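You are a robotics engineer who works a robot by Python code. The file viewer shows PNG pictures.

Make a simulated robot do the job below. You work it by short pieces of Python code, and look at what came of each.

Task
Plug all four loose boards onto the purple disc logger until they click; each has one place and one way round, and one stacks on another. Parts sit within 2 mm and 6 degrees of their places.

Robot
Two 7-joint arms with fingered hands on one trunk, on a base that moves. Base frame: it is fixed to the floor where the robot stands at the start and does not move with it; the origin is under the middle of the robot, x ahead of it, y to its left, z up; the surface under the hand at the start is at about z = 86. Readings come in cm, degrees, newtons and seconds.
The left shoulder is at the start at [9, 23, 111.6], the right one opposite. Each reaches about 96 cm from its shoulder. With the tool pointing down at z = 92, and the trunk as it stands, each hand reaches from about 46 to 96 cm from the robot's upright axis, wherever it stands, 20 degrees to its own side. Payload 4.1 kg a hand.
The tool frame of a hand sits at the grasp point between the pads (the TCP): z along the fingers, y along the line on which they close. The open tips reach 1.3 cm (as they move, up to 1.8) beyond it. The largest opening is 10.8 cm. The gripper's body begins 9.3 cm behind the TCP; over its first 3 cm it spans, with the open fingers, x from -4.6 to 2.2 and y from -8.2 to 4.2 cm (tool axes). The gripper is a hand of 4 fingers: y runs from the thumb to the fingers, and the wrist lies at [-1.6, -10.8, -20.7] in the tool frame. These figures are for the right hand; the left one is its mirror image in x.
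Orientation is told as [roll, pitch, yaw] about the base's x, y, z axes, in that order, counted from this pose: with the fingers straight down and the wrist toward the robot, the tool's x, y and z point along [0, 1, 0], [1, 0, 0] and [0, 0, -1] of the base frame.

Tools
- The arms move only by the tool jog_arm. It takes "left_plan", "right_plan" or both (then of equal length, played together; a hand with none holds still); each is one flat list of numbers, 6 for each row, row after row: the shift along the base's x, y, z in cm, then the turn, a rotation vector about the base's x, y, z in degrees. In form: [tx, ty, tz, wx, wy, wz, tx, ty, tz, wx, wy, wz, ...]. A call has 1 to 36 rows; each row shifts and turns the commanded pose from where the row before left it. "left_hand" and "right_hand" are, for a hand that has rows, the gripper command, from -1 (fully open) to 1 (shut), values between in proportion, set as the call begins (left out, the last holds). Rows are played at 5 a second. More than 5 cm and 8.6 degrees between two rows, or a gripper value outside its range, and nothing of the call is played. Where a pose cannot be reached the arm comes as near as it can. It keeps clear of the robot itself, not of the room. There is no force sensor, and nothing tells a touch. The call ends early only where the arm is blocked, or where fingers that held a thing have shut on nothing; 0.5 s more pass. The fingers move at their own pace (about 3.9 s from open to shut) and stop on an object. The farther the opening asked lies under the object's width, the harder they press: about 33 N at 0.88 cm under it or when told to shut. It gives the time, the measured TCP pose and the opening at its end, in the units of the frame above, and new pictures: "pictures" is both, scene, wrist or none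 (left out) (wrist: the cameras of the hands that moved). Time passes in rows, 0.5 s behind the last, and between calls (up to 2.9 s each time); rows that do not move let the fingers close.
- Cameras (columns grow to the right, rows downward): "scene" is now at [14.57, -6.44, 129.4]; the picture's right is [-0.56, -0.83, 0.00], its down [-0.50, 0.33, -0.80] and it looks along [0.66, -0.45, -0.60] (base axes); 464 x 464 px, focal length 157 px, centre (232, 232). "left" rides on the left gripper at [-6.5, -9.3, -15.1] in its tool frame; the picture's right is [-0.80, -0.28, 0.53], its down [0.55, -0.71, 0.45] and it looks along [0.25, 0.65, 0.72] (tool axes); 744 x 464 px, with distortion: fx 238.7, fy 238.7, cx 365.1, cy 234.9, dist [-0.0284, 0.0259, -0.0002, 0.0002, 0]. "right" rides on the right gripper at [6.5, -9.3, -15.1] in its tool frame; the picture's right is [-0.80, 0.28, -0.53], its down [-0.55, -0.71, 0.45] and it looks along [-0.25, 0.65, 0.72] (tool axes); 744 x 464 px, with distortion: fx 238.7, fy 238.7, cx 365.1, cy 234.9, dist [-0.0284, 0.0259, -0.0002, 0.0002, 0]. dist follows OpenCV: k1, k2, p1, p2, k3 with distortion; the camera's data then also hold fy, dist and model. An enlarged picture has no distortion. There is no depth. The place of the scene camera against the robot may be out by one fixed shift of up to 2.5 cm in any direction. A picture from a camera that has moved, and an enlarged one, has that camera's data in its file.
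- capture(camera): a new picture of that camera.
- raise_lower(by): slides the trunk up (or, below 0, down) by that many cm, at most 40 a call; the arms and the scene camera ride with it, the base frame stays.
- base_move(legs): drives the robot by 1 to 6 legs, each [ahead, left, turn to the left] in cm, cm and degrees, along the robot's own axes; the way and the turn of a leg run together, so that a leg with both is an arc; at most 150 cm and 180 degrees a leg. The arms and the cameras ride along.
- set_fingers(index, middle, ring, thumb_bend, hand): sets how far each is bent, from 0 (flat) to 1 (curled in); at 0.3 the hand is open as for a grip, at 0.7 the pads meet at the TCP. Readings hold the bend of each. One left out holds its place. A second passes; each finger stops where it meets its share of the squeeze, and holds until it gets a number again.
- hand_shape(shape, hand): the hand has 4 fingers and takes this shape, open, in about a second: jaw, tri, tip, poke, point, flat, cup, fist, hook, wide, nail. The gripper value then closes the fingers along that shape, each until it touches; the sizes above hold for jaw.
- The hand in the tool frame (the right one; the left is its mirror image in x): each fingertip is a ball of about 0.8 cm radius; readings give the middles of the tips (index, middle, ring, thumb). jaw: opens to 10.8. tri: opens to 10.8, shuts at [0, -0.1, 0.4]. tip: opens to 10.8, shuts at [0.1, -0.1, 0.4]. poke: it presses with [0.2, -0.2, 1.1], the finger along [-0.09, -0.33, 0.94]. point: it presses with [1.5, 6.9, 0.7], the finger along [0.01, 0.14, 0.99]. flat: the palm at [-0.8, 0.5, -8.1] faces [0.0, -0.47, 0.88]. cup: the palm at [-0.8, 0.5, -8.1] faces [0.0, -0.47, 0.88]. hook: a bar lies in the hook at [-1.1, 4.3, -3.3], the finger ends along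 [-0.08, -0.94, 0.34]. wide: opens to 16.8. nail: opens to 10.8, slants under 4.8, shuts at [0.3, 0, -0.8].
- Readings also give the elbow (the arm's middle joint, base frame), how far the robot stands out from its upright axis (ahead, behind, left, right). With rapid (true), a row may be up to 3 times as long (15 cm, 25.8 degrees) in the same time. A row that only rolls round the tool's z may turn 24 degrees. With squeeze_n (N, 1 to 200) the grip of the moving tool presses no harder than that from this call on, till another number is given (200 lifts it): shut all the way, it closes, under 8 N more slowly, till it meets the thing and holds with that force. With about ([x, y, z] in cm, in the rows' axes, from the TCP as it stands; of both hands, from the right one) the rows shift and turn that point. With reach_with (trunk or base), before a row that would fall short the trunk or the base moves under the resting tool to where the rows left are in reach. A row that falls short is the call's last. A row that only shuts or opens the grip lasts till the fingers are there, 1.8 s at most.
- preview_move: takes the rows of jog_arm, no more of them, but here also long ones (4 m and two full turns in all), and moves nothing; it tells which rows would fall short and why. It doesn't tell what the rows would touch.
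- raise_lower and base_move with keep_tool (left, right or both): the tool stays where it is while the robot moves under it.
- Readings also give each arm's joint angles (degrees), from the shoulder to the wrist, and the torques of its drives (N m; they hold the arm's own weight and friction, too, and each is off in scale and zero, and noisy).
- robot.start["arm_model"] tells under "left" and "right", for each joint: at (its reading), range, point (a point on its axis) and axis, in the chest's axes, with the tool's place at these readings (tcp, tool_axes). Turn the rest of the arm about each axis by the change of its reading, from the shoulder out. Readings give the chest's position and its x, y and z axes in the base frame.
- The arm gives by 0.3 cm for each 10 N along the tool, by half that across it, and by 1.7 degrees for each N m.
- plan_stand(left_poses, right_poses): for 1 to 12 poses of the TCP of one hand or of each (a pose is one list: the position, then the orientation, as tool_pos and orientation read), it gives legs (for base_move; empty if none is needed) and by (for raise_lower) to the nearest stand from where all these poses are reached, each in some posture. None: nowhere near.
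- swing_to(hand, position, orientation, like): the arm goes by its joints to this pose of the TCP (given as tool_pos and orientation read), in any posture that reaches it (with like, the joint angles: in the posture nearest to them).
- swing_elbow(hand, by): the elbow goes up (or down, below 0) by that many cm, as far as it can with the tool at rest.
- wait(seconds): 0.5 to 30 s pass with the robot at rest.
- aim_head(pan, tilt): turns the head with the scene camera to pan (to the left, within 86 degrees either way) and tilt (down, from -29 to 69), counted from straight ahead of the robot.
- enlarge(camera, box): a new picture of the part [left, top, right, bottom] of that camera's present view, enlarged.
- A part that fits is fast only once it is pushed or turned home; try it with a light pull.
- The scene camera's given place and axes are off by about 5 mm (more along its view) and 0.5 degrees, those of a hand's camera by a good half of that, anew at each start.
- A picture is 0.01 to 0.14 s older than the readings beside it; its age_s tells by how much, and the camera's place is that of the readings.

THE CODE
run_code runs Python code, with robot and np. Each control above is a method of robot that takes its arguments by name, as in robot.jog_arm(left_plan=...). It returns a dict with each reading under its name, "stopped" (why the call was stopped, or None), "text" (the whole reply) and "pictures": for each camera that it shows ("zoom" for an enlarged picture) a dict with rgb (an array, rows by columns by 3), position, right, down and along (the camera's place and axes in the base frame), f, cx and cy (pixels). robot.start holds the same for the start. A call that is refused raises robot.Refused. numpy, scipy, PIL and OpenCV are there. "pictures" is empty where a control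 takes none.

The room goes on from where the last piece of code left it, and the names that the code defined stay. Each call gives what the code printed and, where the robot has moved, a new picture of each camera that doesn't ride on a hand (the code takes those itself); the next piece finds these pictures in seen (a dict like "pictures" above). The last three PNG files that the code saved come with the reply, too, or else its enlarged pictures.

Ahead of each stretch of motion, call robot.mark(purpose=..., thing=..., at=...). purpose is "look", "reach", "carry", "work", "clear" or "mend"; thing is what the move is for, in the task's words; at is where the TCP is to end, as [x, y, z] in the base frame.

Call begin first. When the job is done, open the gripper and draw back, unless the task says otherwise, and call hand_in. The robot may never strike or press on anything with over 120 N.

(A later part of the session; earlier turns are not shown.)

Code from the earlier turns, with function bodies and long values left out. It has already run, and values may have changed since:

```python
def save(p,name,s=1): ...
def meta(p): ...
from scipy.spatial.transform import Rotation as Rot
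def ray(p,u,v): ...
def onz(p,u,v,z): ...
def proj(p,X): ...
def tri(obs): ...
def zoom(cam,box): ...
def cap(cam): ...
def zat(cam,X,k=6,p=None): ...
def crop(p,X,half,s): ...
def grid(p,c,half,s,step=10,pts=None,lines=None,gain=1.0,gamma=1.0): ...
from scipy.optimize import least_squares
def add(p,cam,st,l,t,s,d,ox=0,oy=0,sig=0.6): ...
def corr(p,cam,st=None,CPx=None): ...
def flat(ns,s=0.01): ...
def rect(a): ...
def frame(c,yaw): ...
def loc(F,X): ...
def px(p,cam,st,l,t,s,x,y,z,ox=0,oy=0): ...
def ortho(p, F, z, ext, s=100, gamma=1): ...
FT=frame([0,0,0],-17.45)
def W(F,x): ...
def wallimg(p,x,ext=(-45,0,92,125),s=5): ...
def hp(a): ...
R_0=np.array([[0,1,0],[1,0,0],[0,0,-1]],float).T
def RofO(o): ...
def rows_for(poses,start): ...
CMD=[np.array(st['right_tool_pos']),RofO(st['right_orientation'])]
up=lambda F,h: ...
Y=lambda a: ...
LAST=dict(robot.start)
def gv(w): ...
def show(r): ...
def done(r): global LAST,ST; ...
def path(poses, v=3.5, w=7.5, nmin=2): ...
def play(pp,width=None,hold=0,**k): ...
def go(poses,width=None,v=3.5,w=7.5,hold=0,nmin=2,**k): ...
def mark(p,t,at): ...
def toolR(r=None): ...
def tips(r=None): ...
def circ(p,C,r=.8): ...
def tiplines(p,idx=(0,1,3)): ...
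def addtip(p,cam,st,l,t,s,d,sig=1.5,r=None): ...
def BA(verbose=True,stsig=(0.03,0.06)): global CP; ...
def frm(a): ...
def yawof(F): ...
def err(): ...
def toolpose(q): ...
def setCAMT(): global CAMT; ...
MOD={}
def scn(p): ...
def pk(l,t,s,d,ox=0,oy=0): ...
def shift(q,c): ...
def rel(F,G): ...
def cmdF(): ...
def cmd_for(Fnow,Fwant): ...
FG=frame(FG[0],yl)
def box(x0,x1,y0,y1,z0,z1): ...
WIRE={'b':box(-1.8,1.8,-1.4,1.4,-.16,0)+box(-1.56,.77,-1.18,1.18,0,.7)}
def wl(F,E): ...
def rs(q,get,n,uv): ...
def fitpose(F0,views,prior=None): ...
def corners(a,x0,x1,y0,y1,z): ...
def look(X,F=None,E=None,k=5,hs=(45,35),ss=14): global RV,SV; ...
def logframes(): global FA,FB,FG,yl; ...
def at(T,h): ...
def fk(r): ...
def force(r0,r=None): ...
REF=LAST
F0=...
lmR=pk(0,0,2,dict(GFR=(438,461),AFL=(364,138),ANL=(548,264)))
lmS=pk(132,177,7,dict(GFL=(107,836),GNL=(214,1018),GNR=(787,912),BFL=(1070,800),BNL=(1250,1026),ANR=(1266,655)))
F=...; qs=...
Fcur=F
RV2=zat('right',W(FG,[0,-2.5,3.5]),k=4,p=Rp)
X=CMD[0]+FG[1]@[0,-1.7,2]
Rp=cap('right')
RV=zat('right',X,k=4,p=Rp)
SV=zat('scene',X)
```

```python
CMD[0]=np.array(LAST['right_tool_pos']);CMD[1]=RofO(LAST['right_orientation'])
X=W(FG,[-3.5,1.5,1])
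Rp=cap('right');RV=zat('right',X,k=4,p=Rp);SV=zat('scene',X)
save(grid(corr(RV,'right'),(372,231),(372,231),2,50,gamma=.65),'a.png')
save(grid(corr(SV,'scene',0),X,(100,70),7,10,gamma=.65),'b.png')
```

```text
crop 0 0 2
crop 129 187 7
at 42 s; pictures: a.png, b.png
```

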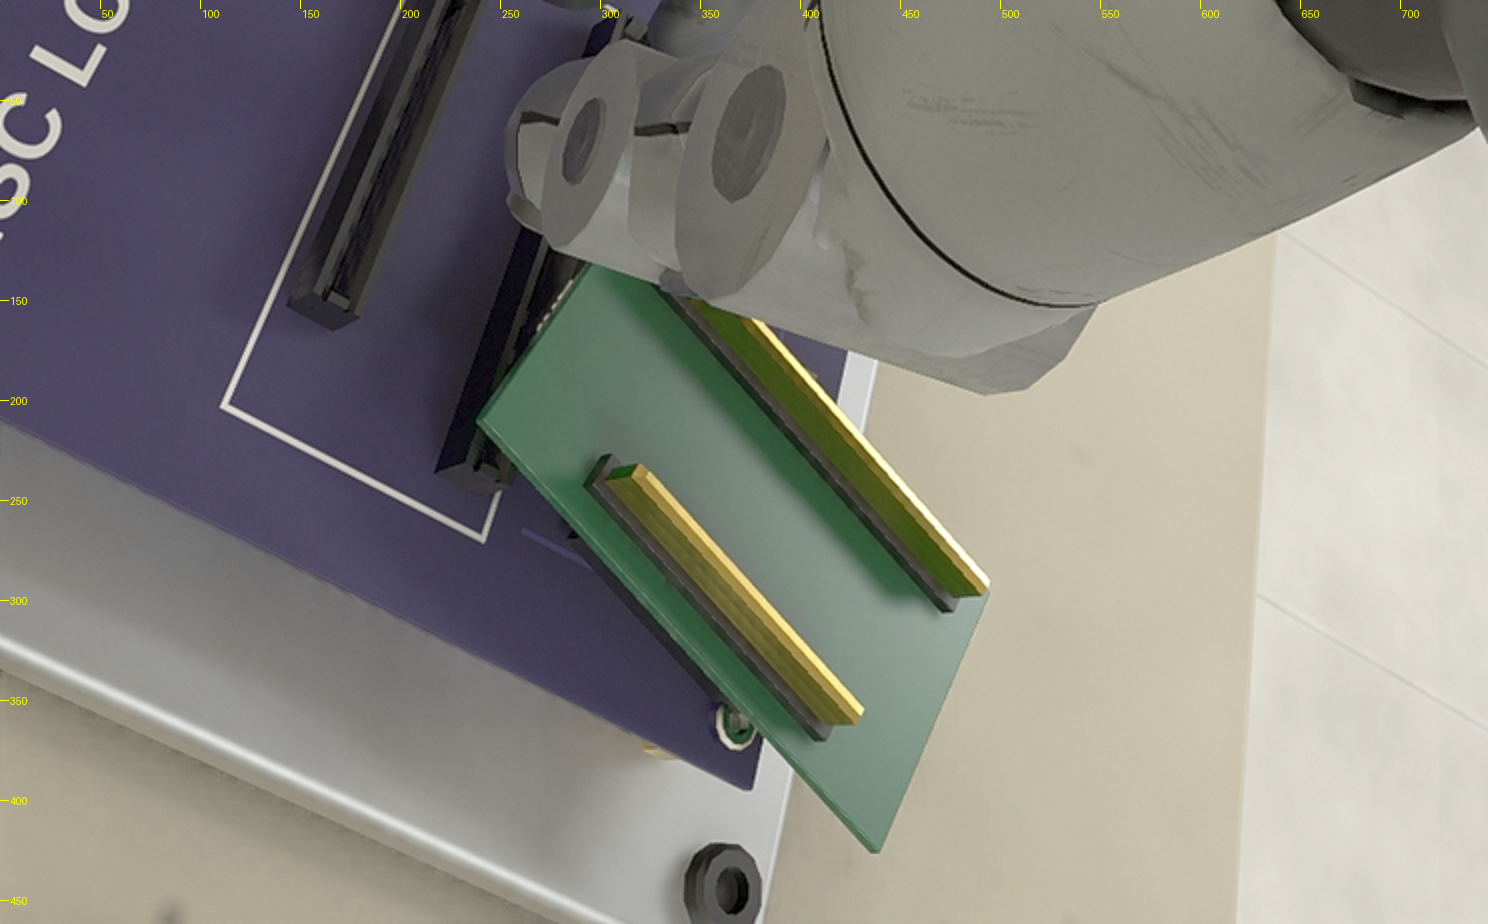

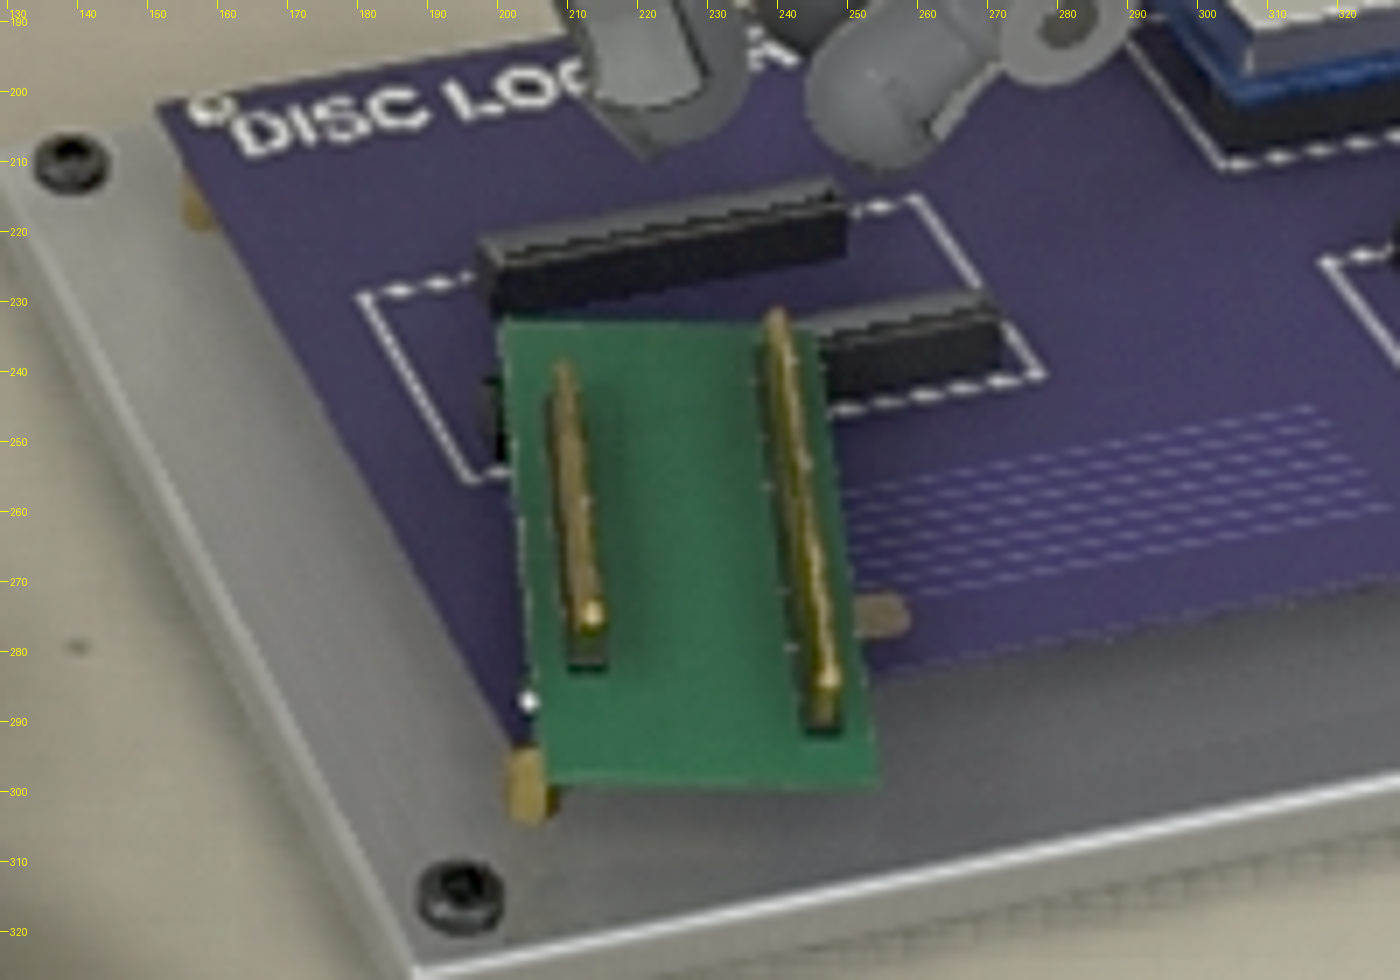

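```python
F0=(W(FG,[-4,2.3,.735]),FG[1]@Rot.from_euler('z',70,degrees=True).as_matrix()@Rot.from_euler('y',180,degrees=True).as_matrix())
lmR=pk(0,0,2,dict(GFL=(224,406),GNL=(483,539),scNL=(738,722)))
lmS=pk(129,187,7,dict(GFL=(361,297),GNL=(470,481),GNR=(1043,374),GFR=(917,199),BFL=(1324,262),ANL=(1223,166)))
F,qs=fitpose(F0,[(corr(RV,'right'),pk(0,0,2,{'guNR':(482,417),'guNL':(880,852),'guFL':(991,594),'guNR-guFR':(585,270)}),lmR,1,(.08,.12)),
 (corr(SV,'scene',0),pk(129,187,7,{'guNR':(501,318),'guNL':(545,775),'guFL':(882,780),'guNR-guFR':(745,323)}),lmS,.6,(.1,.04))])
Fup=F;print(rel(FG,F))
for n in ['gNR','gFR','gNL','gFL']: print(n,loc(FG,W(F,MOD[n])))
save(grid(qs[0],(372,260),(200,180),3,50,gamma=.65,lines=wl(F,WIRE['g'])),'a.png')
def Ro(x,y,z): return Rot.from_matrix(np.stack([x,y,z],1)@R_0.T)
CML=[np.array(LAST['left_tool_pos']),RofO(LAST['left_orientation'])]
ex,ey_,ez=FT[1].T
yawp=np.degrees(np.arctan2(-Fup[1][1,0],-Fup[1][0,0]));print('pick yaw',yawp)
pick=W(Fup,[0,0,-1.15])
for H in ([58,-8,106],[55,-5,108]):
    Hh=W(FT,H)
    Rr=Ro(ez,ex,ey_);Rl=Ro(-ez,ex,-ey_)
    rp=[(CMD[0]+[0,0,2],[0,0,-30]),(pick+[0,0,3],[0,0,yawp]),(pick,[0,0,yawp]),(pick+[0,0,6],[0,0,yawp]),(Hh-1.15*ey_,Rr),(Hh-1.15*ey_,Rr),(Hh-1.15*ey_,Rr)]
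    lp=[tuple(CML)]*4+[(Hh+8*ey_,Rl),(Hh+3*ey_,Rl),(Hh+.92*ey_+ez,Rl)]
    print(robot.preview_move(right_plan=rows_for(rp,CMD),left_plan=rows_for(lp,CML))['text'])
print(robot.plan_stand(left_poses=[list(up(FG,2))+[0,0,-17.5],list(up(FG,6))+[0,0,-17.5]])['text'])
```

```text
{'guNR': [0.1, -0.1], 'guNL': [-0.1, 0.8], 'guFL': [-0.0, -1.1], 'guNR-guFR': [-0.1]} {'GFL': [-0.1, -0.6], 'GNL': [0.2, -0.1], 'scNL': [-0.3, 1.0]}
{'guNR': [0.2, 0.2], 'guNL': [-0.0, -0.1], 'guFL': [-0.3, 0.0], 'guNR-guFR': [-0.0]} {'GFL': [0.3, -0.1], 'GNL': [-0.3, -0.3], 'GNR': [-0.4, 0.0], 'GFR': [0.2, 0.1], 'BFL': [0.2, -0.0], 'ANL': [0.1, 0.1]}
sd [0.02  0.017 0.028 0.592 0.429 0.23 ] cams [ 0.049  0.017  0.028 -0.001 -0.034 -0.042 -0.002 -0.009 -0.006  0.001
  0.001 -0.007]
(array([-4.106,  1.93 ,  0.785]), array([-175.46 ,    0.217, -106.933]))
gNR [-0.59   2.526  1.045]
gFR [-1.519 -0.526  1.032]
gNL [-6.693  4.386  0.538]
gFL [-7.622  1.334  0.526]
crop 172 80 3
pick yaw 55.53395980417008
every row is in reach
left fingertips at the last pose, as now bent (base frame): [[58.8, -26.3, 108.1], [58.9, -26.3, 106.2], [59.0, -25.9, 104.4], [47.2, -22.4, 106.5]]
right fingertips at the last pose, as now bent (base frame): [[53.8, -25.9, 107.1], [53.7, -25.8, 105.2], [50.2, -31.6, 103.4], [51.8, -25.5, 106.2]]
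right hand would fall short: row 5 (row 5: joint 5 at its end (1 is at the shoulder); short by 12.1 cm and 58.0 degrees; another posture of the arm reaches the last pose; with reach_with the robot looks for a place from which the rows are in reach)
left fingertips at the last pose, as now bent (base frame): [[56.8, -22.5, 110.1], [56.9, -22.5, 108.2], [57.0, -22.2, 106.4], [45.2, -18.7, 108.5]]
right fingertips at the last pose, as now bent (base frame): [[51.8, -22.1, 109.1], [51.7, -22.1, 107.2], [48.3, -27.8, 105.4], [49.9, -21.7, 108.2]]
legs: [[7.5, -15.0, 0.0]]
by: 0.0
at 42 s; pictures: scene, a.png
```

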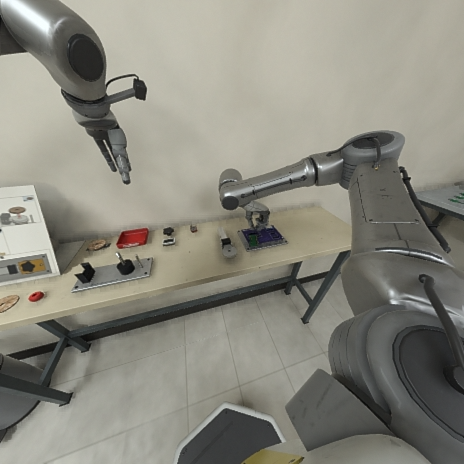

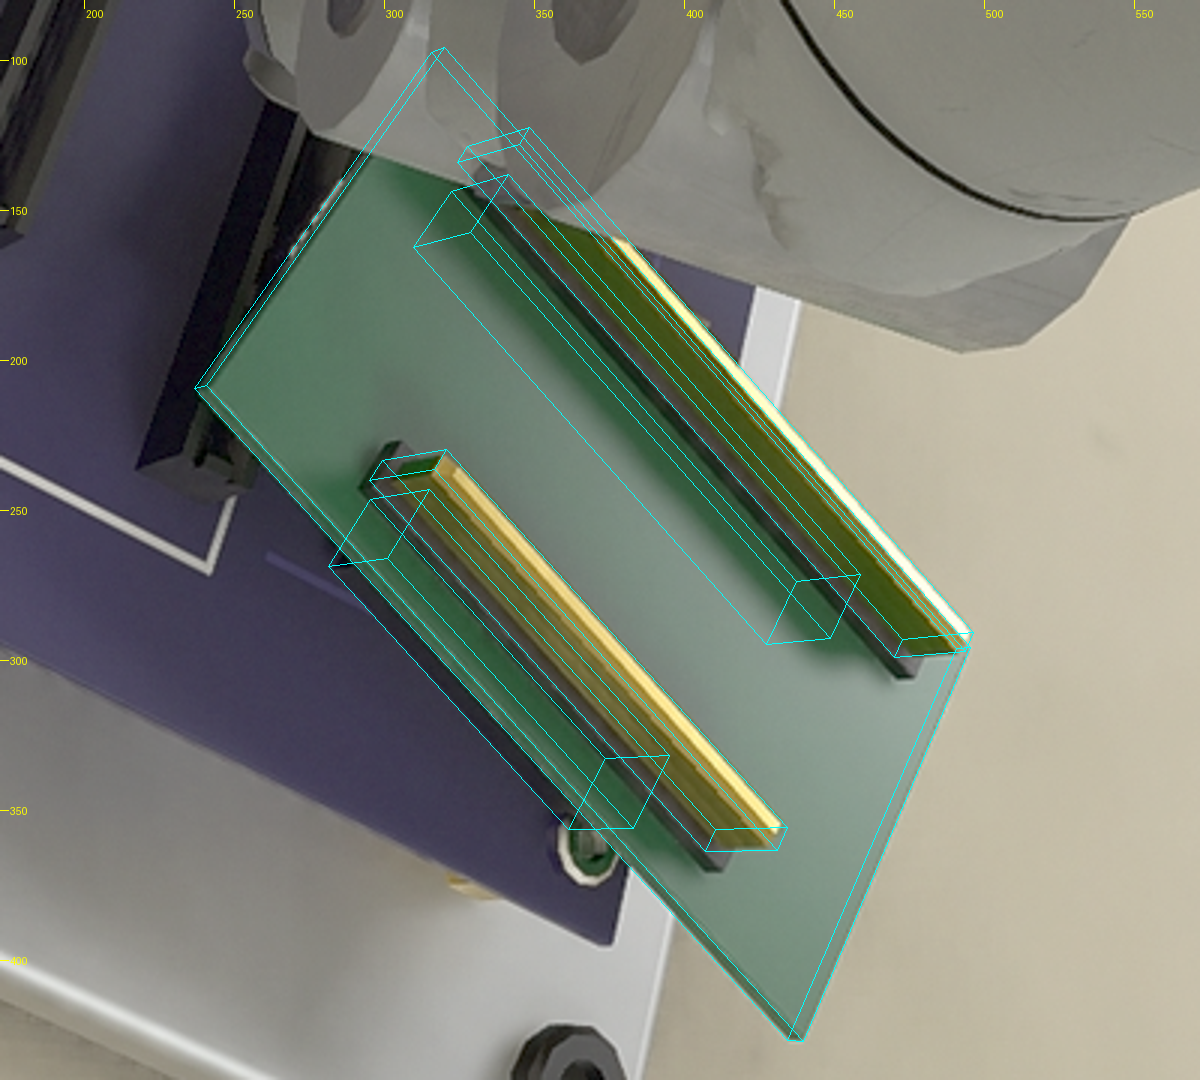

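```python
bx,by,bz=Fup[1].T
Rpick=Ro(by,-bx,bz);print(Rpick.as_euler('xyz',degrees=True))
E0=np.array([-.13,-.06,.1])
hov=W(Fup,[0,-.1,-3.6])-E0
mark('mend','green board',W(Fup,[0,-.1,-1.14]))
pp=path([(CMD[0]+[-.3,.2,1.2],[0,0,-92]),(hov+[0,0,.5],[2,-1,40]),(hov,Rpick)],v=2,w=8.2)
print(robot.preview_move(right_plan=rows_for(pp,CMD))['text'])
play(pp,width=4.2,squeeze_n=12)
print(loc(Fup,tips()))
look(Fup[0],k=4,hs=(75,60),ss=8)
```

```text
[-4.54  -0.217 55.534]
every row is in reach
right fingertips at the last pose, as now bent (base frame): [[51.6, -40.6, 92.1], [53.1, -41.8, 92.2], [53.3, -43.9, 98.8], [51.2, -42.8, 92.3]]
ST 24 t 47.0 stopped None
 pos [51.78, -42.05, 92.56] ori [-4.3, -0.2, 55.8] | cmd [ 51.805 -42.099  92.537] [-4.54  -0.217 55.534]
 w 3.81 bend [0.54, 0.54, 0.95, 0.55] tips [[1.02, 2.85, 0.49], [-0.9, 2.92, 0.47], [-2.76, -0.68, -6.03], [-0.24, -2.88, 0.27]]
 q [91.3, 105.9, -94.9, 122.6, 118.7, -42.5, -33.9] tau [10.57, 2.54, 8.4, -1.92, -0.65, 0.61, -0.07] elbow [13.1, -59.82, 121.99] chest [0.38, -0.22, 108.5]
[[-2.994  0.916 -3.035]
 [-3.073 -1.003 -3.047]
 [ 0.519 -2.908 -9.539]
 [ 2.73  -0.371 -3.25 ]]
crop 0 0 2
crop 156 196 8
at 47 s; pictures: scene, a.png, b.png
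```

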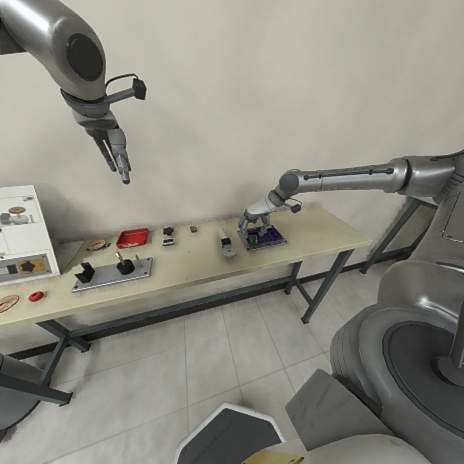

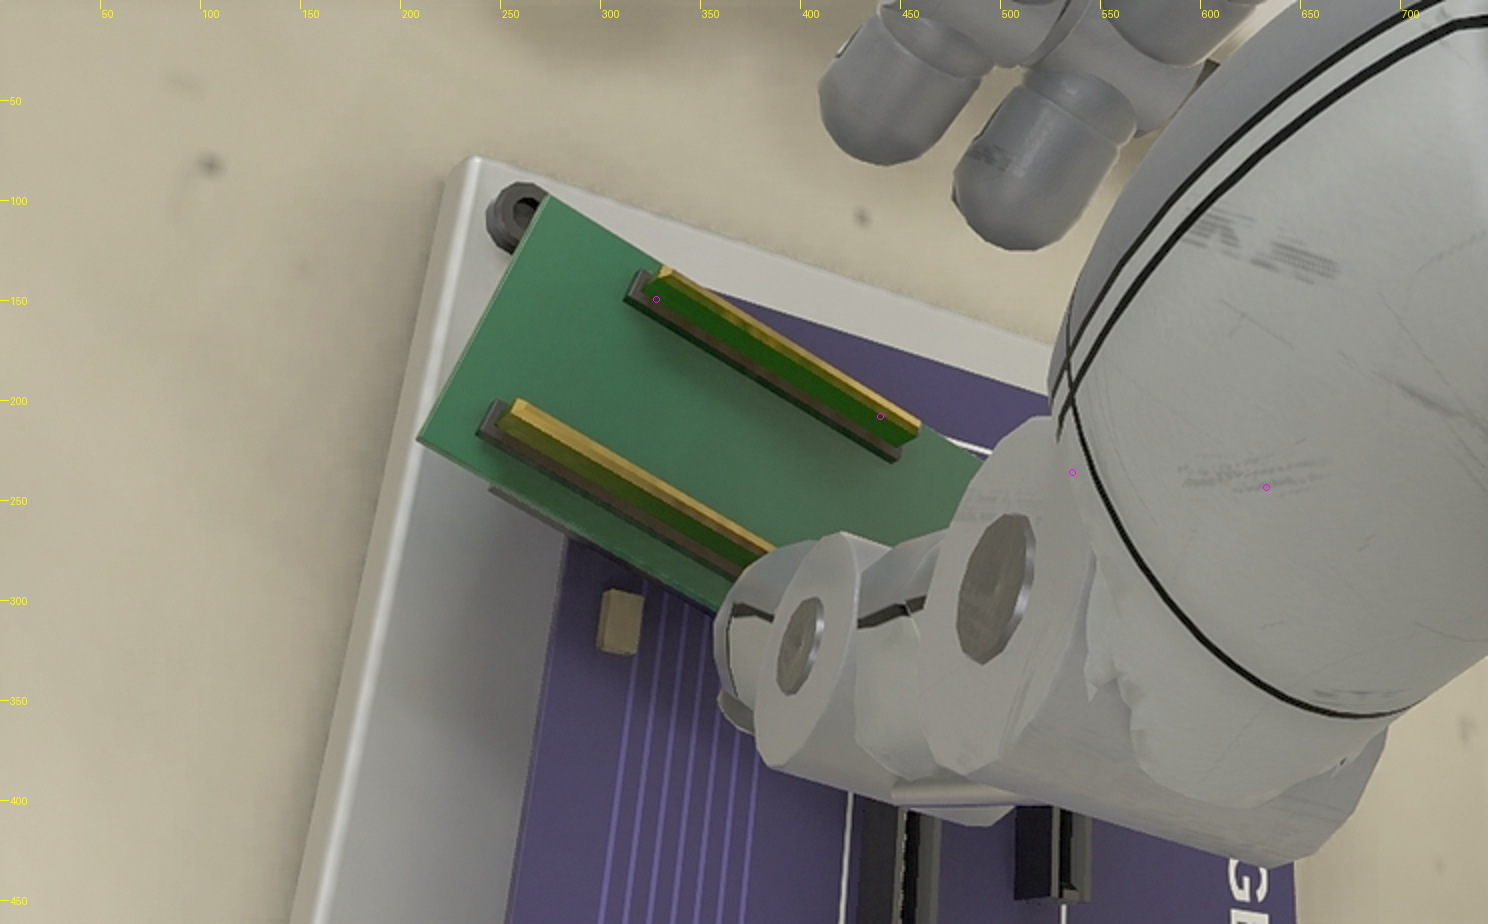

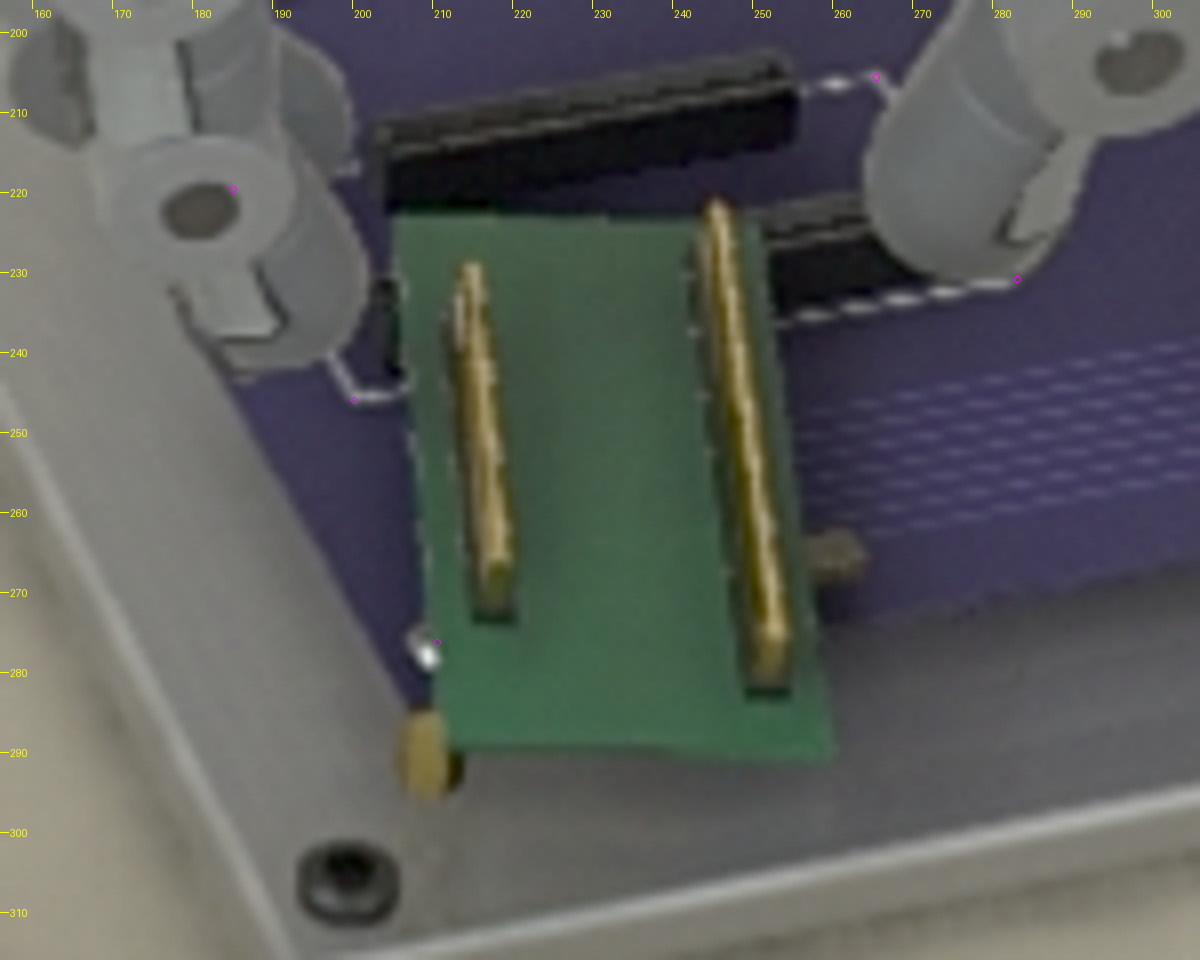

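```python
corners('gbL',1.02,1.19,-2.61,2.61,-.92)
F,qs=fitpose(Fup,[(corr(RV,'right'),pk(0,0,2,{'guNL':(550,195),'guFL':(418,437),'gbSNL':(665,264),'gbSNR':(921,422),'gbLNL':(518,398),'guNL-guNR':(965,452)}),pk(0,0,2,{'GNL-GNR':(844,880),'GFL-GFR':(1063,915)}),1,(.08,.12))],prior=[.02,.02,.02,.5,.5,.3])
Fup=F;tp=toolpose(qs[0]);print(tp[0]-CMD[0],err(),loc(Fup,W(tp,LAST['right_fingertips'])))
e=(2*(tp[0]-CMD[0])+err())/3
go([(W(Fup,[-.05,-.1,-1.16])-e,Rpick)],v=1.2)
print(loc(Fup,tips()))
look(Fup[0],k=4,hs=(75,60),ss=8)
```

```text
{'guNL': [-0.7, 0.1], 'guFL': [0.4, 0.1], 'gbSNL': [-0.8, -0.5], 'gbSNR': [2.0, 1.0], 'gbLNL': [0.3, -0.4], 'guNL-guNR': [0.4]} {'GNL-GNR': [-0.2], 'GFL-GFR': [-0.6]}
sd [0.018 0.019 0.02  0.43  0.396 0.209] cams [ 0.034  0.017  0.042  0.038 -0.025 -0.021]
[-0.213  0.111  0.204] [-0.025  0.049  0.023] [[-2.949  1.094 -3.232]
 [-3.03  -0.826 -3.246]
 [ 0.54  -2.727 -9.75 ]
 [ 2.773 -0.2   -3.464]]
ST 25 t 48.0 stopped None
 pos [52.03, -42.32, 90.1] ori [-4.0, -0.1, 55.7] | cmd [ 52.006 -42.311  90.049] [-4.54  -0.217 55.534]
 w 3.81 bend [0.54, 0.54, 0.95, 0.55] tips [[1.02, 2.85, 0.49], [-0.9, 2.92, 0.47], [-2.76, -0.68, -6.03], [-0.24, -2.88, 0.27]]
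 q [93.9, 104.4, -102.0, 122.0, 117.9, -38.8, -35.4] tau [10.73, 2.25, 8.59, -1.46, -0.74, 0.83, -0.1] elbow [14.11, -59.48, 121.81] chest [0.57, -0.19, 108.69]
[[-2.911  0.741 -0.558]
 [-2.988 -1.178 -0.566]
 [ 0.583 -3.091 -7.067]
 [ 2.814 -0.541 -0.79 ]]
crop 0 0 2
crop 156 196 8
at 48 s; pictures: scene, a.png, b.png
```

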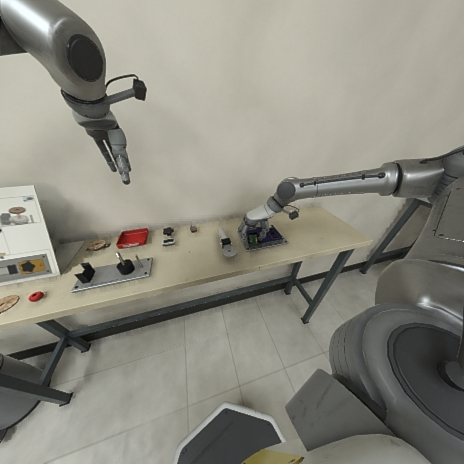

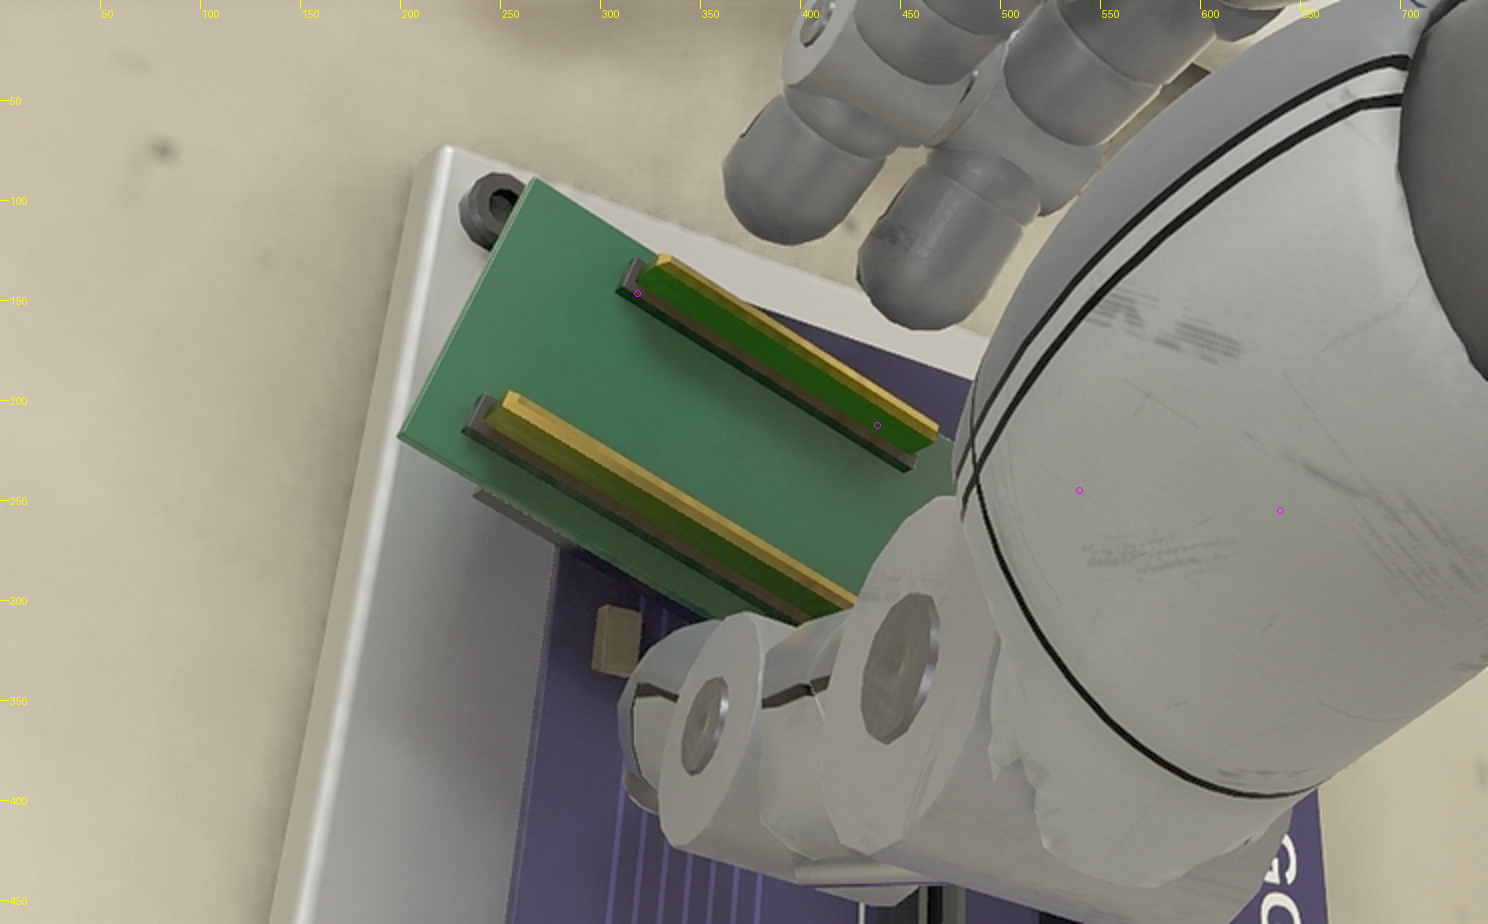

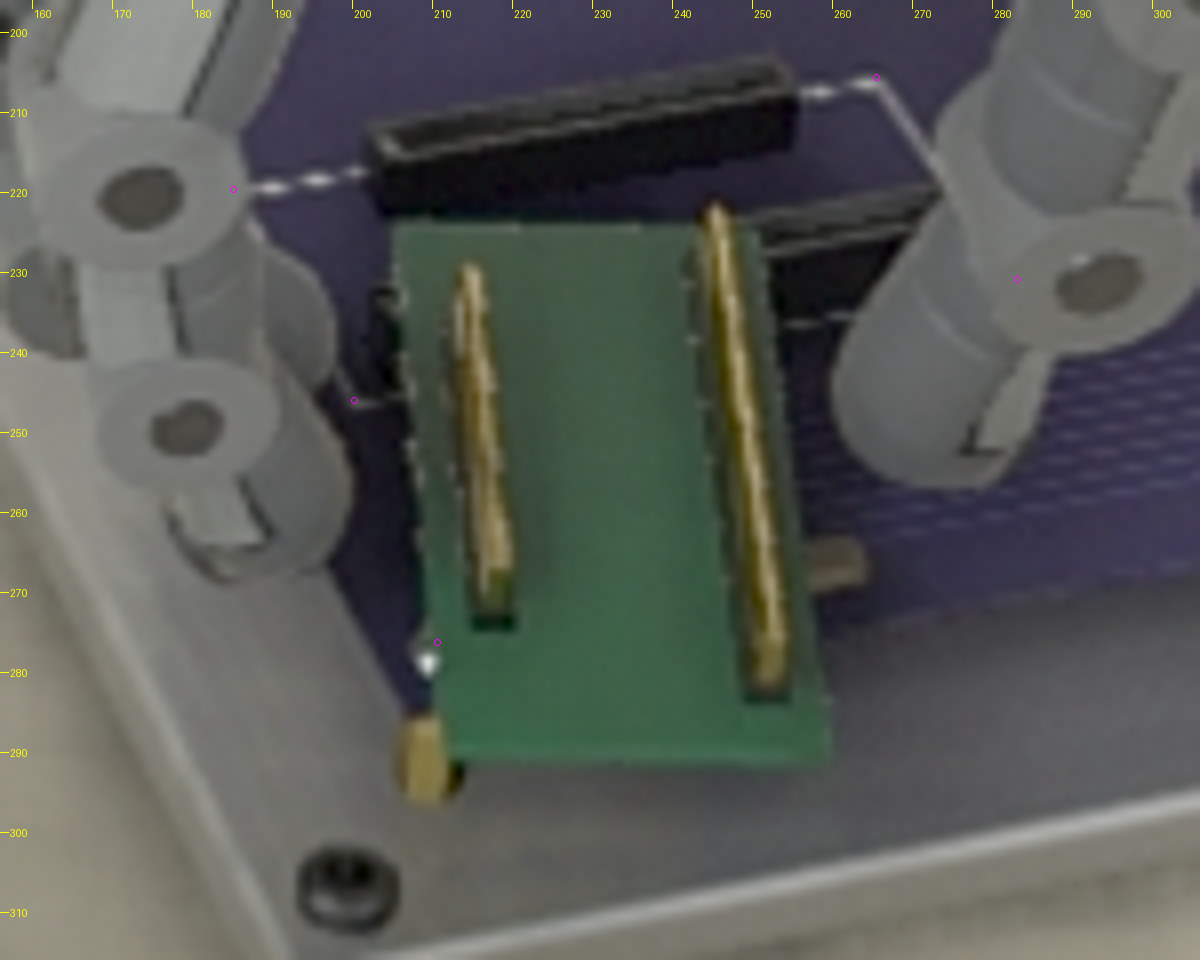

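```python
F,qs=fitpose(Fup,[(corr(RV,'right'),pk(0,0,2,{'guNL':(536,177),'guFL':(399,434),'gbSNL':(668,253),'gbSNR':(938,430),'gbLNL':(514,389)}),{},1,(.08,.12))],prior=[.02,.02,.02,.4,.4,.3])
tp=toolpose(qs[0]);print(tp[0]-CMD[0],err());print(loc(F,W(tp,LAST['right_fingertips'])))
q=corr(SV,'scene',0)
for (a,b),(c,d) in [((790,178),(275,493)),((710,712),(922,402))]:
    X,e=tri([(qs[0],a/2,b/2),(q,156+c/8+.4,196+d/8-.6)]);print(loc(F,X),e)
```

```text
{'guNL': [-0.3, 0.4], 'guFL': [1.1, -0.3], 'gbSNL': [-2.4, -1.3], 'gbSNR': [2.7, 0.5], 'gbLNL': [-1.0, 0.3]} {}
sd [0.02  0.02  0.02  0.372 0.413 0.215] cams [-0.08   0.046  0.048  0.013 -0.009  0.044]
[-0.136  0.115  0.179] [ 0.024 -0.009  0.051]
[[-2.919  0.953 -0.696]
 [-3.002 -0.966 -0.722]
 [ 0.562 -2.832 -7.24 ]
 [ 2.802 -0.346 -0.94 ]]
[-2.917  0.849 -0.83 ] [0.02453647051889865, 0.02453647051888077]
[ 2.683 -0.445 -0.773] [0.007819835679262947, 0.00781983567925077]
at 48 s; pictures: none, as the robot has not moved
```

```python
play([(CMD[0]+[0,0,-.08],CMD[1])],width=0,hold=4,squeeze_n=11)
print(loc(Fup,tips()))
look(Fup[0],k=4,hs=(75,60),ss=8)
```

```text
ST 26 t 50.3 stopped None
 pos [52.06, -42.31, 90.31] ori [-4.2, -0.4, 55.7] | cmd [ 52.006 -42.311  89.969] [-4.54  -0.217 55.534]
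 w 1.86 bend [0.64, 0.63, 1.0, 0.62] tips [[1.01, 1.56, 0.41], [-0.96, 1.75, 0.4], [-2.79, -0.49, -6.91], [-0.01, -1.87, 0.3]]
 q [93.9, 104.5, -101.9, 122.0, 117.9, -38.7, -35.5] tau [9.76, 2.17, 7.58, -1.57, -0.72, 0.19, -0.1] elbow [14.11, -59.48, 121.81] chest [0.53, -0.15, 108.69]
[[-1.65   0.689 -0.855]
 [-1.846 -1.28  -0.86 ]
 [ 0.401 -3.137 -8.161]
 [ 1.777 -0.342 -0.956]]
crop 0 0 2
crop 156 196 8
at 50 s; pictures: scene, a.png, b.png
```

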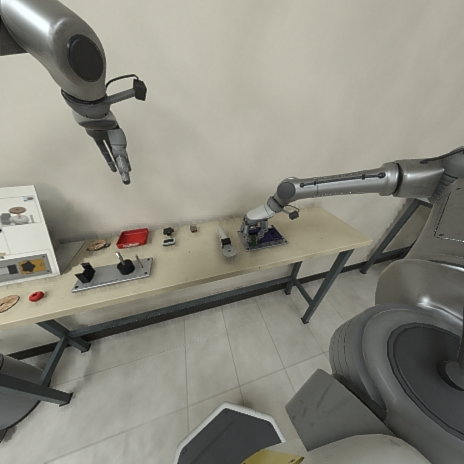

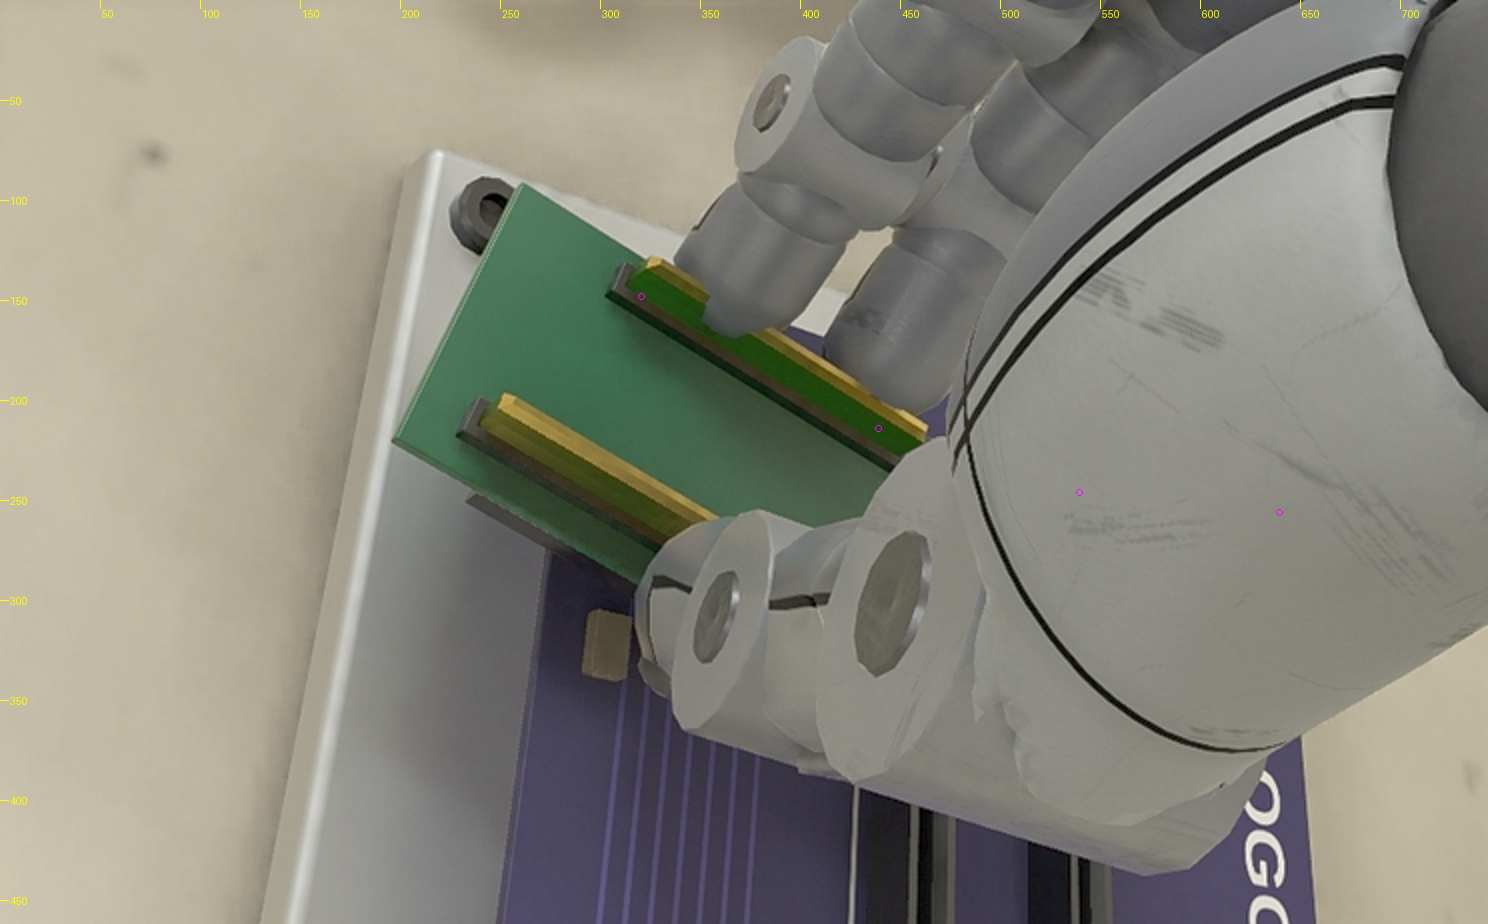

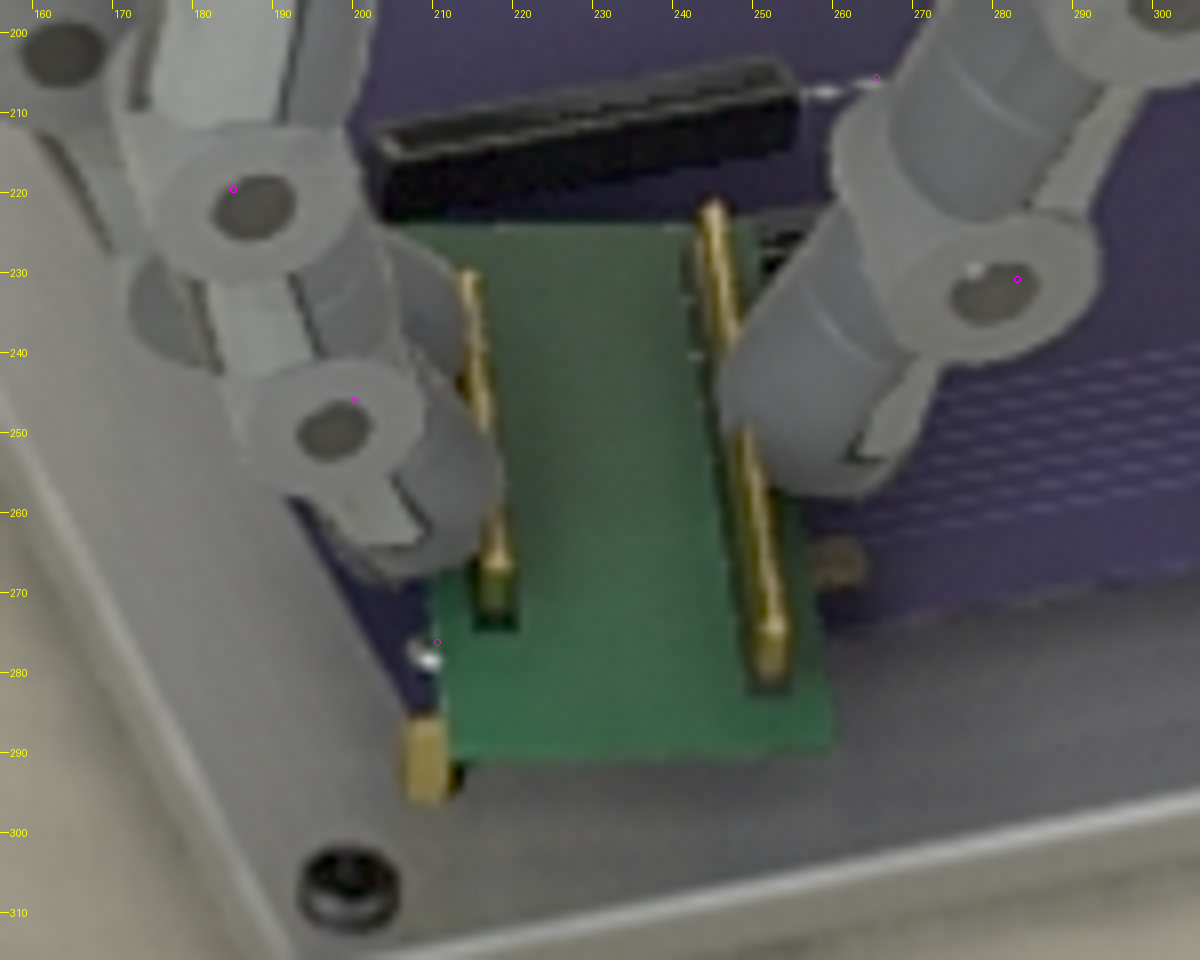

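```python
def fkq(side,q,r=None):
    r=r or LAST;A=robot.start['arm_model'][side]
    d=np.radians(np.array(q)-np.array(A['at']));Rm=np.eye(3);t=np.zeros(3);P=[]
    Rs=Rot.from_rotvec(np.array(A['axis'])*d[:,None]).as_matrix()
    for i in range(7):
        p=np.array(A['point'][i]);P.append(Rm@p+t);t=t+Rm@(p-Rs[i]@p);Rm=Rm@Rs[i]
    C=np.array(r['chest axes']).T;o=np.array(r['chest position'])
    return C@(Rm@np.array(A['tcp'])+t)+o,C@Rm@np.array(A['tool_axes']).T,np.array(P)@C.T+o
def ik(side,pos,rot,q0):
    rg=np.array(robot.start['arm_model'][side]['range']);mid=rg.mean(1);hw=(rg[:,1]-rg[:,0])/2;Rt=rot.as_matrix()@R_0
    def f(q):
        p,Rm,_=fkq(side,q);return np.r_[p-pos,20*Rot.from_matrix(Rm@Rt.T).as_rotvec(),.15*((q-mid)/hw)**3,.0005*(q-q0)]
    s=least_squares(f,q0,bounds=(rg[:,0],rg[:,1]));return s.x,np.linalg.norm(s.fun[:6]),(hw-abs(s.x-mid)).min()
def hand_over(H,phi,a=0,b=0):
    G=Rot.from_rotvec(ez*np.radians(b)).as_matrix()@Rot.from_rotvec(-ex*np.radians(a)).as_matrix()
    z=G@ey_;y=G@(np.cos(np.radians(phi))*ex+np.sin(np.radians(phi))*ez);x=np.cross(y,z);Hh=W(FT,H)
    return (Hh-1.15*z,Ro(x,y,z)),(Hh+.35*z,Ro(np.cross(x,-z),x,-z)),z
for H in ([52,-5,112],[56,0,114]):
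  for phi in (-20,0,20,40):
    for a in (-15,0,15):
        rr,ll,z=hand_over(H,phi,a)
        qr,er,mr=ik('right',*rr,np.array(LAST['right_joint angles']));ql,el,ml=ik('left',*ll,np.array(LAST['left_joint angles']))
        print(H,phi,a,'R',qr.round(),round(er,1),round(mr),'L',ql.round(),round(el,1),round(ml))
```

```text
[52, -5, 112] -20 -15 R [ 149.  119. -147.  144.  164.    6.   47.] 2.3 0 L [  91.   39.  -82.   95. -119.  -35. -121.] 0.0 45
[52, -5, 112] -20 0 R [ 17. 121.  -9. 144. 164.   8.  61.] 2.0 0 L [  79.   33.  -75.   93. -119.  -42. -127.] 0.0 45
[52, -5, 112] -20 15 R [ 13. 139.  -3. 144. 164.   5.  67.] 1.0 0 L [  70.   25.  -70.   88. -119.  -52. -131.] 0.0 41
[52, -5, 112] 0 -15 R [ 151.  127. -147.  144.  164.    5.   27.] 4.2 0 L [  96.   36.  -88.   88. -127.  -51. -128.] 0.0 37
[52, -5, 112] 0 0 R [ 150.  118. -147.  144.  164.    9.   24.] 2.1 0 L [  84.   31.  -79.   85. -126.  -56. -134.] 0.0 38
[52, -5, 112] 0 15 R [ 17. 126.  -7. 144. 164.  11.  41.] 1.8 0 L [  75.   24.  -73.   81. -127.  -64. -138.] 0.0 34
[52, -5, 112] 20 -15 R [ 154.  138. -147.  144.  164.    1.    5.] 6.0 0 L [ 100.   33.  -90.   80. -134.  -63. -135.] 0.0 30
[52, -5, 112] 20 0 R [ 153.  127. -147.  144.  164.    5.    4.] 2.8 0 L [  88.   29.  -81.   78. -134.  -68. -142.] 0.0 30
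[52, -5, 112] 20 15 R [ 146.  117. -140.  144.  164.    8.    3.] 1.4 0 L [  79.   22.  -73.   74. -135.  -74. -146.] 0.0 26
[52, -5, 112] 40 -15 R [ 108.   85. -147.  144.   91.   89.   38.] 1.8 0 L [ 104.   30.  -92.   73. -142.  -74. -145.] 0.0 22
[52, -5, 112] 40 0 R [ 157.  138. -147.  144.  164.   -1.  -17.] 4.4 0 L [  92.   27.  -82.   72. -142.  -76. -152.] 0.0 20
[52, -5, 112] 40 15 R [ 156.  126. -147.  144.  164.    4.  -18.] 1.3 0 L [  82.   21.  -73.   69. -143.  -81. -157.] 0.0 15
[56, 0, 114] -20 -15 R [ 85. 101. -79. 144. 164.  23.  55.] 1.0 0 L [  97.   42.  -89.   88. -121.  -45. -111.] 0.0 43
[56, 0, 114] -20 0 R [ 151.   93. -147.  142.  164.   22.   57.] 1.2 0 L [  85.   38.  -80.   86. -118.  -50. -118.] 0.0 46
[56, 0, 114] -20 15 R [ 138.  102. -139.  144.   34.  -20.  172.] 0.6 0 L [  75.   30.  -73.   83. -117.  -57. -122.] 0.0 47
[56, 0, 114] 0 -15 R [ 34.  90. -26. 144. 164.  30.  28.] 0.5 0 L [  99.   38.  -92.   79. -128.  -59. -120.] 0.0 36
[56, 0, 114] 0 0 R [ 124.  100. -119.  144.  164.   26.   34.] 0.7 0 L [  88.   34.  -83.   77. -126.  -64. -126.] 0.0 38
[56, 0, 114] 0 15 R [ 152.   92. -147.  141.  164.   22.   34.] 2.0 0 L [  78.   27.  -75.   74. -125.  -70. -130.] 0.0 39
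[56, 0, 114] 20 -15 R [ 22.  78. -16. 144. 151.  31.  11.] 0.0 0 L [ 102.   34.  -93.   70. -135.  -72. -129.] 0.0 29
[56, 0, 114] 20 0 R [ 40.  95. -30. 144. 161.  28.  11.] 0.0 0 L [  91.   31.  -84.   69. -133.  -76. -135.] 0.0 31
[56, 0, 114] 20 15 R [ 134.  100. -126.  143.  164.   23.   12.] 0.0 0 L [  81.   25.  -75.   66. -133.  -80. -139.] 0.0 31
[56, 0, 114] 40 -15 R [ 19.  70. -18. 142. 122.  30.  12.] 0.0 2 L [ 104.   30.  -94.   62. -142.  -83. -139.] 0.0 22
[56, 0, 114] 40 0 R [ 31.  89. -28. 143. 131.  30.  13.] 0.0 1 L [  94.   28.  -84.   62. -141.  -85. -145.] 0.0 23
[56, 0, 114] 40 15 R [ 73. 102. -68. 144. 138.  24.  13.] 0.0 0 L [  85.   23.  -74.   59. -141.  -89. -150.] 0.0 22
at 50 s; pictures: none, as the robot has not moved
```

```python
for H in ([66,-4,110],[66,2,110]):
  for phi,a in ((0,0),(20,0),(0,15),(20,15),(-15,0)):
        rr,ll,z=hand_over(H,phi,a)
        qr,er,mr=ik('right',*rr,np.array(LAST['right_joint angles']));ql,el,ml=ik('left',*ll,np.array(LAST['left_joint angles']))
        rp=[(CMD[0]+[0,0,5],CMD[1]),rr,rr];lp=[(CML[0]+[0,2,0],CML[1]),(ll[0]+5*z,ll[1]),ll]
        t=robot.preview_move(right_plan=rows_for(rp,CMD),left_plan=rows_for(lp,CML))['text'].split('\n')[0][:160]
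        print(H,phi,a,'R',qr.round(),round(er,1),round(mr),'L',ql.round(),round(el,1),round(ml),'Lwrist',loc(FT,fkq('left',ql)[2][5]).round(),t)
```

```text
[66, -4, 110] 0 0 R [ 87.  98. -92. 131. 138.  21.  52.] 0.0 13 L [  91.   14.  -91.   41. -124.  -78. -115.] 0.0 37 Lwrist [68. 17. 99.] every row is in reach
[66, -4, 110] 20 0 R [ 60.  94. -68. 131. 118.  30.  47.] 0.0 13 L [  92.    6.  -90.   21. -130.  -94. -121.] 0.0 19 Lwrist [ 71.  17. 100.] every row is in reach
[66, -4, 110] 0 15 R [ 134.   94. -136.  127.  156.   12.   36.] 0.0 8 L [  84.    7.  -83.   33. -121.  -85. -116.] 0.0 30 Lwrist [68. 14. 94.] every row is in reach
[66, -4, 110] 20 15 R [ 88.  99. -90. 130. 133.  16.  34.] 0.0 14 L [  85.   -4.  -44.    9. -164. -100. -118.] 0.1 0 Lwrist [71. 14. 95.] every row is in reach
[66, -4, 110] -15 0 R [ 114.   97. -117.  129.  150.   13.   57.] 0.0 14 L [  90.   19.  -90.   52. -120.  -66. -110.] 0.0 42 Lwrist [65. 17. 99.] every row is in reach
[66, 2, 110] 0 0 R [ 100.   89. -104.  131.  149.   28.   44.] 0.0 13 L [  89.   20.  -91.   43. -126.  -81. -113.] 0.0 34 Lwrist [68. 23. 99.] every row is in reach
[66, 2, 110] 20 0 R [ 75.  87. -80. 130. 131.  34.  35.] 0.0 14 L [  91.   12.  -89.   25. -131.  -96. -119.] 0.0 19 Lwrist [ 71.  23. 100.] every row is in reach
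[66, 2, 110] 0 15 R [ 132.   83. -134.  128.  160.   21.   38.] 0.0 4 L [  82.   14.  -82.   37. -123.  -87. -114.] 0.0 28 Lwrist [68. 20. 94.] every row is in reach
[66, 2, 110] 20 15 R [ 104.   90. -105.  129.  146.   23.   24.] 0.0 15 L [  85.    4.  -76.   14. -132. -103. -118.] 0.0 12 Lwrist [71. 20. 95.] every row is in reach
[66, 2, 110] -15 0 R [ 120.   86. -122.  129.  156.   22.   56.] 0.0 8 L [  89.   25.  -91.   54. -122.  -69. -107.] 0.0 42 Lwrist [65. 23. 99.] left hand would fall short: row 2, 3 (row 2: joint 7 at its end (1 is at the shoulder); short by 4.1 cm and 46.0 degrees; another posture of the arm reaches the
at 50 s; pictures: scene
```

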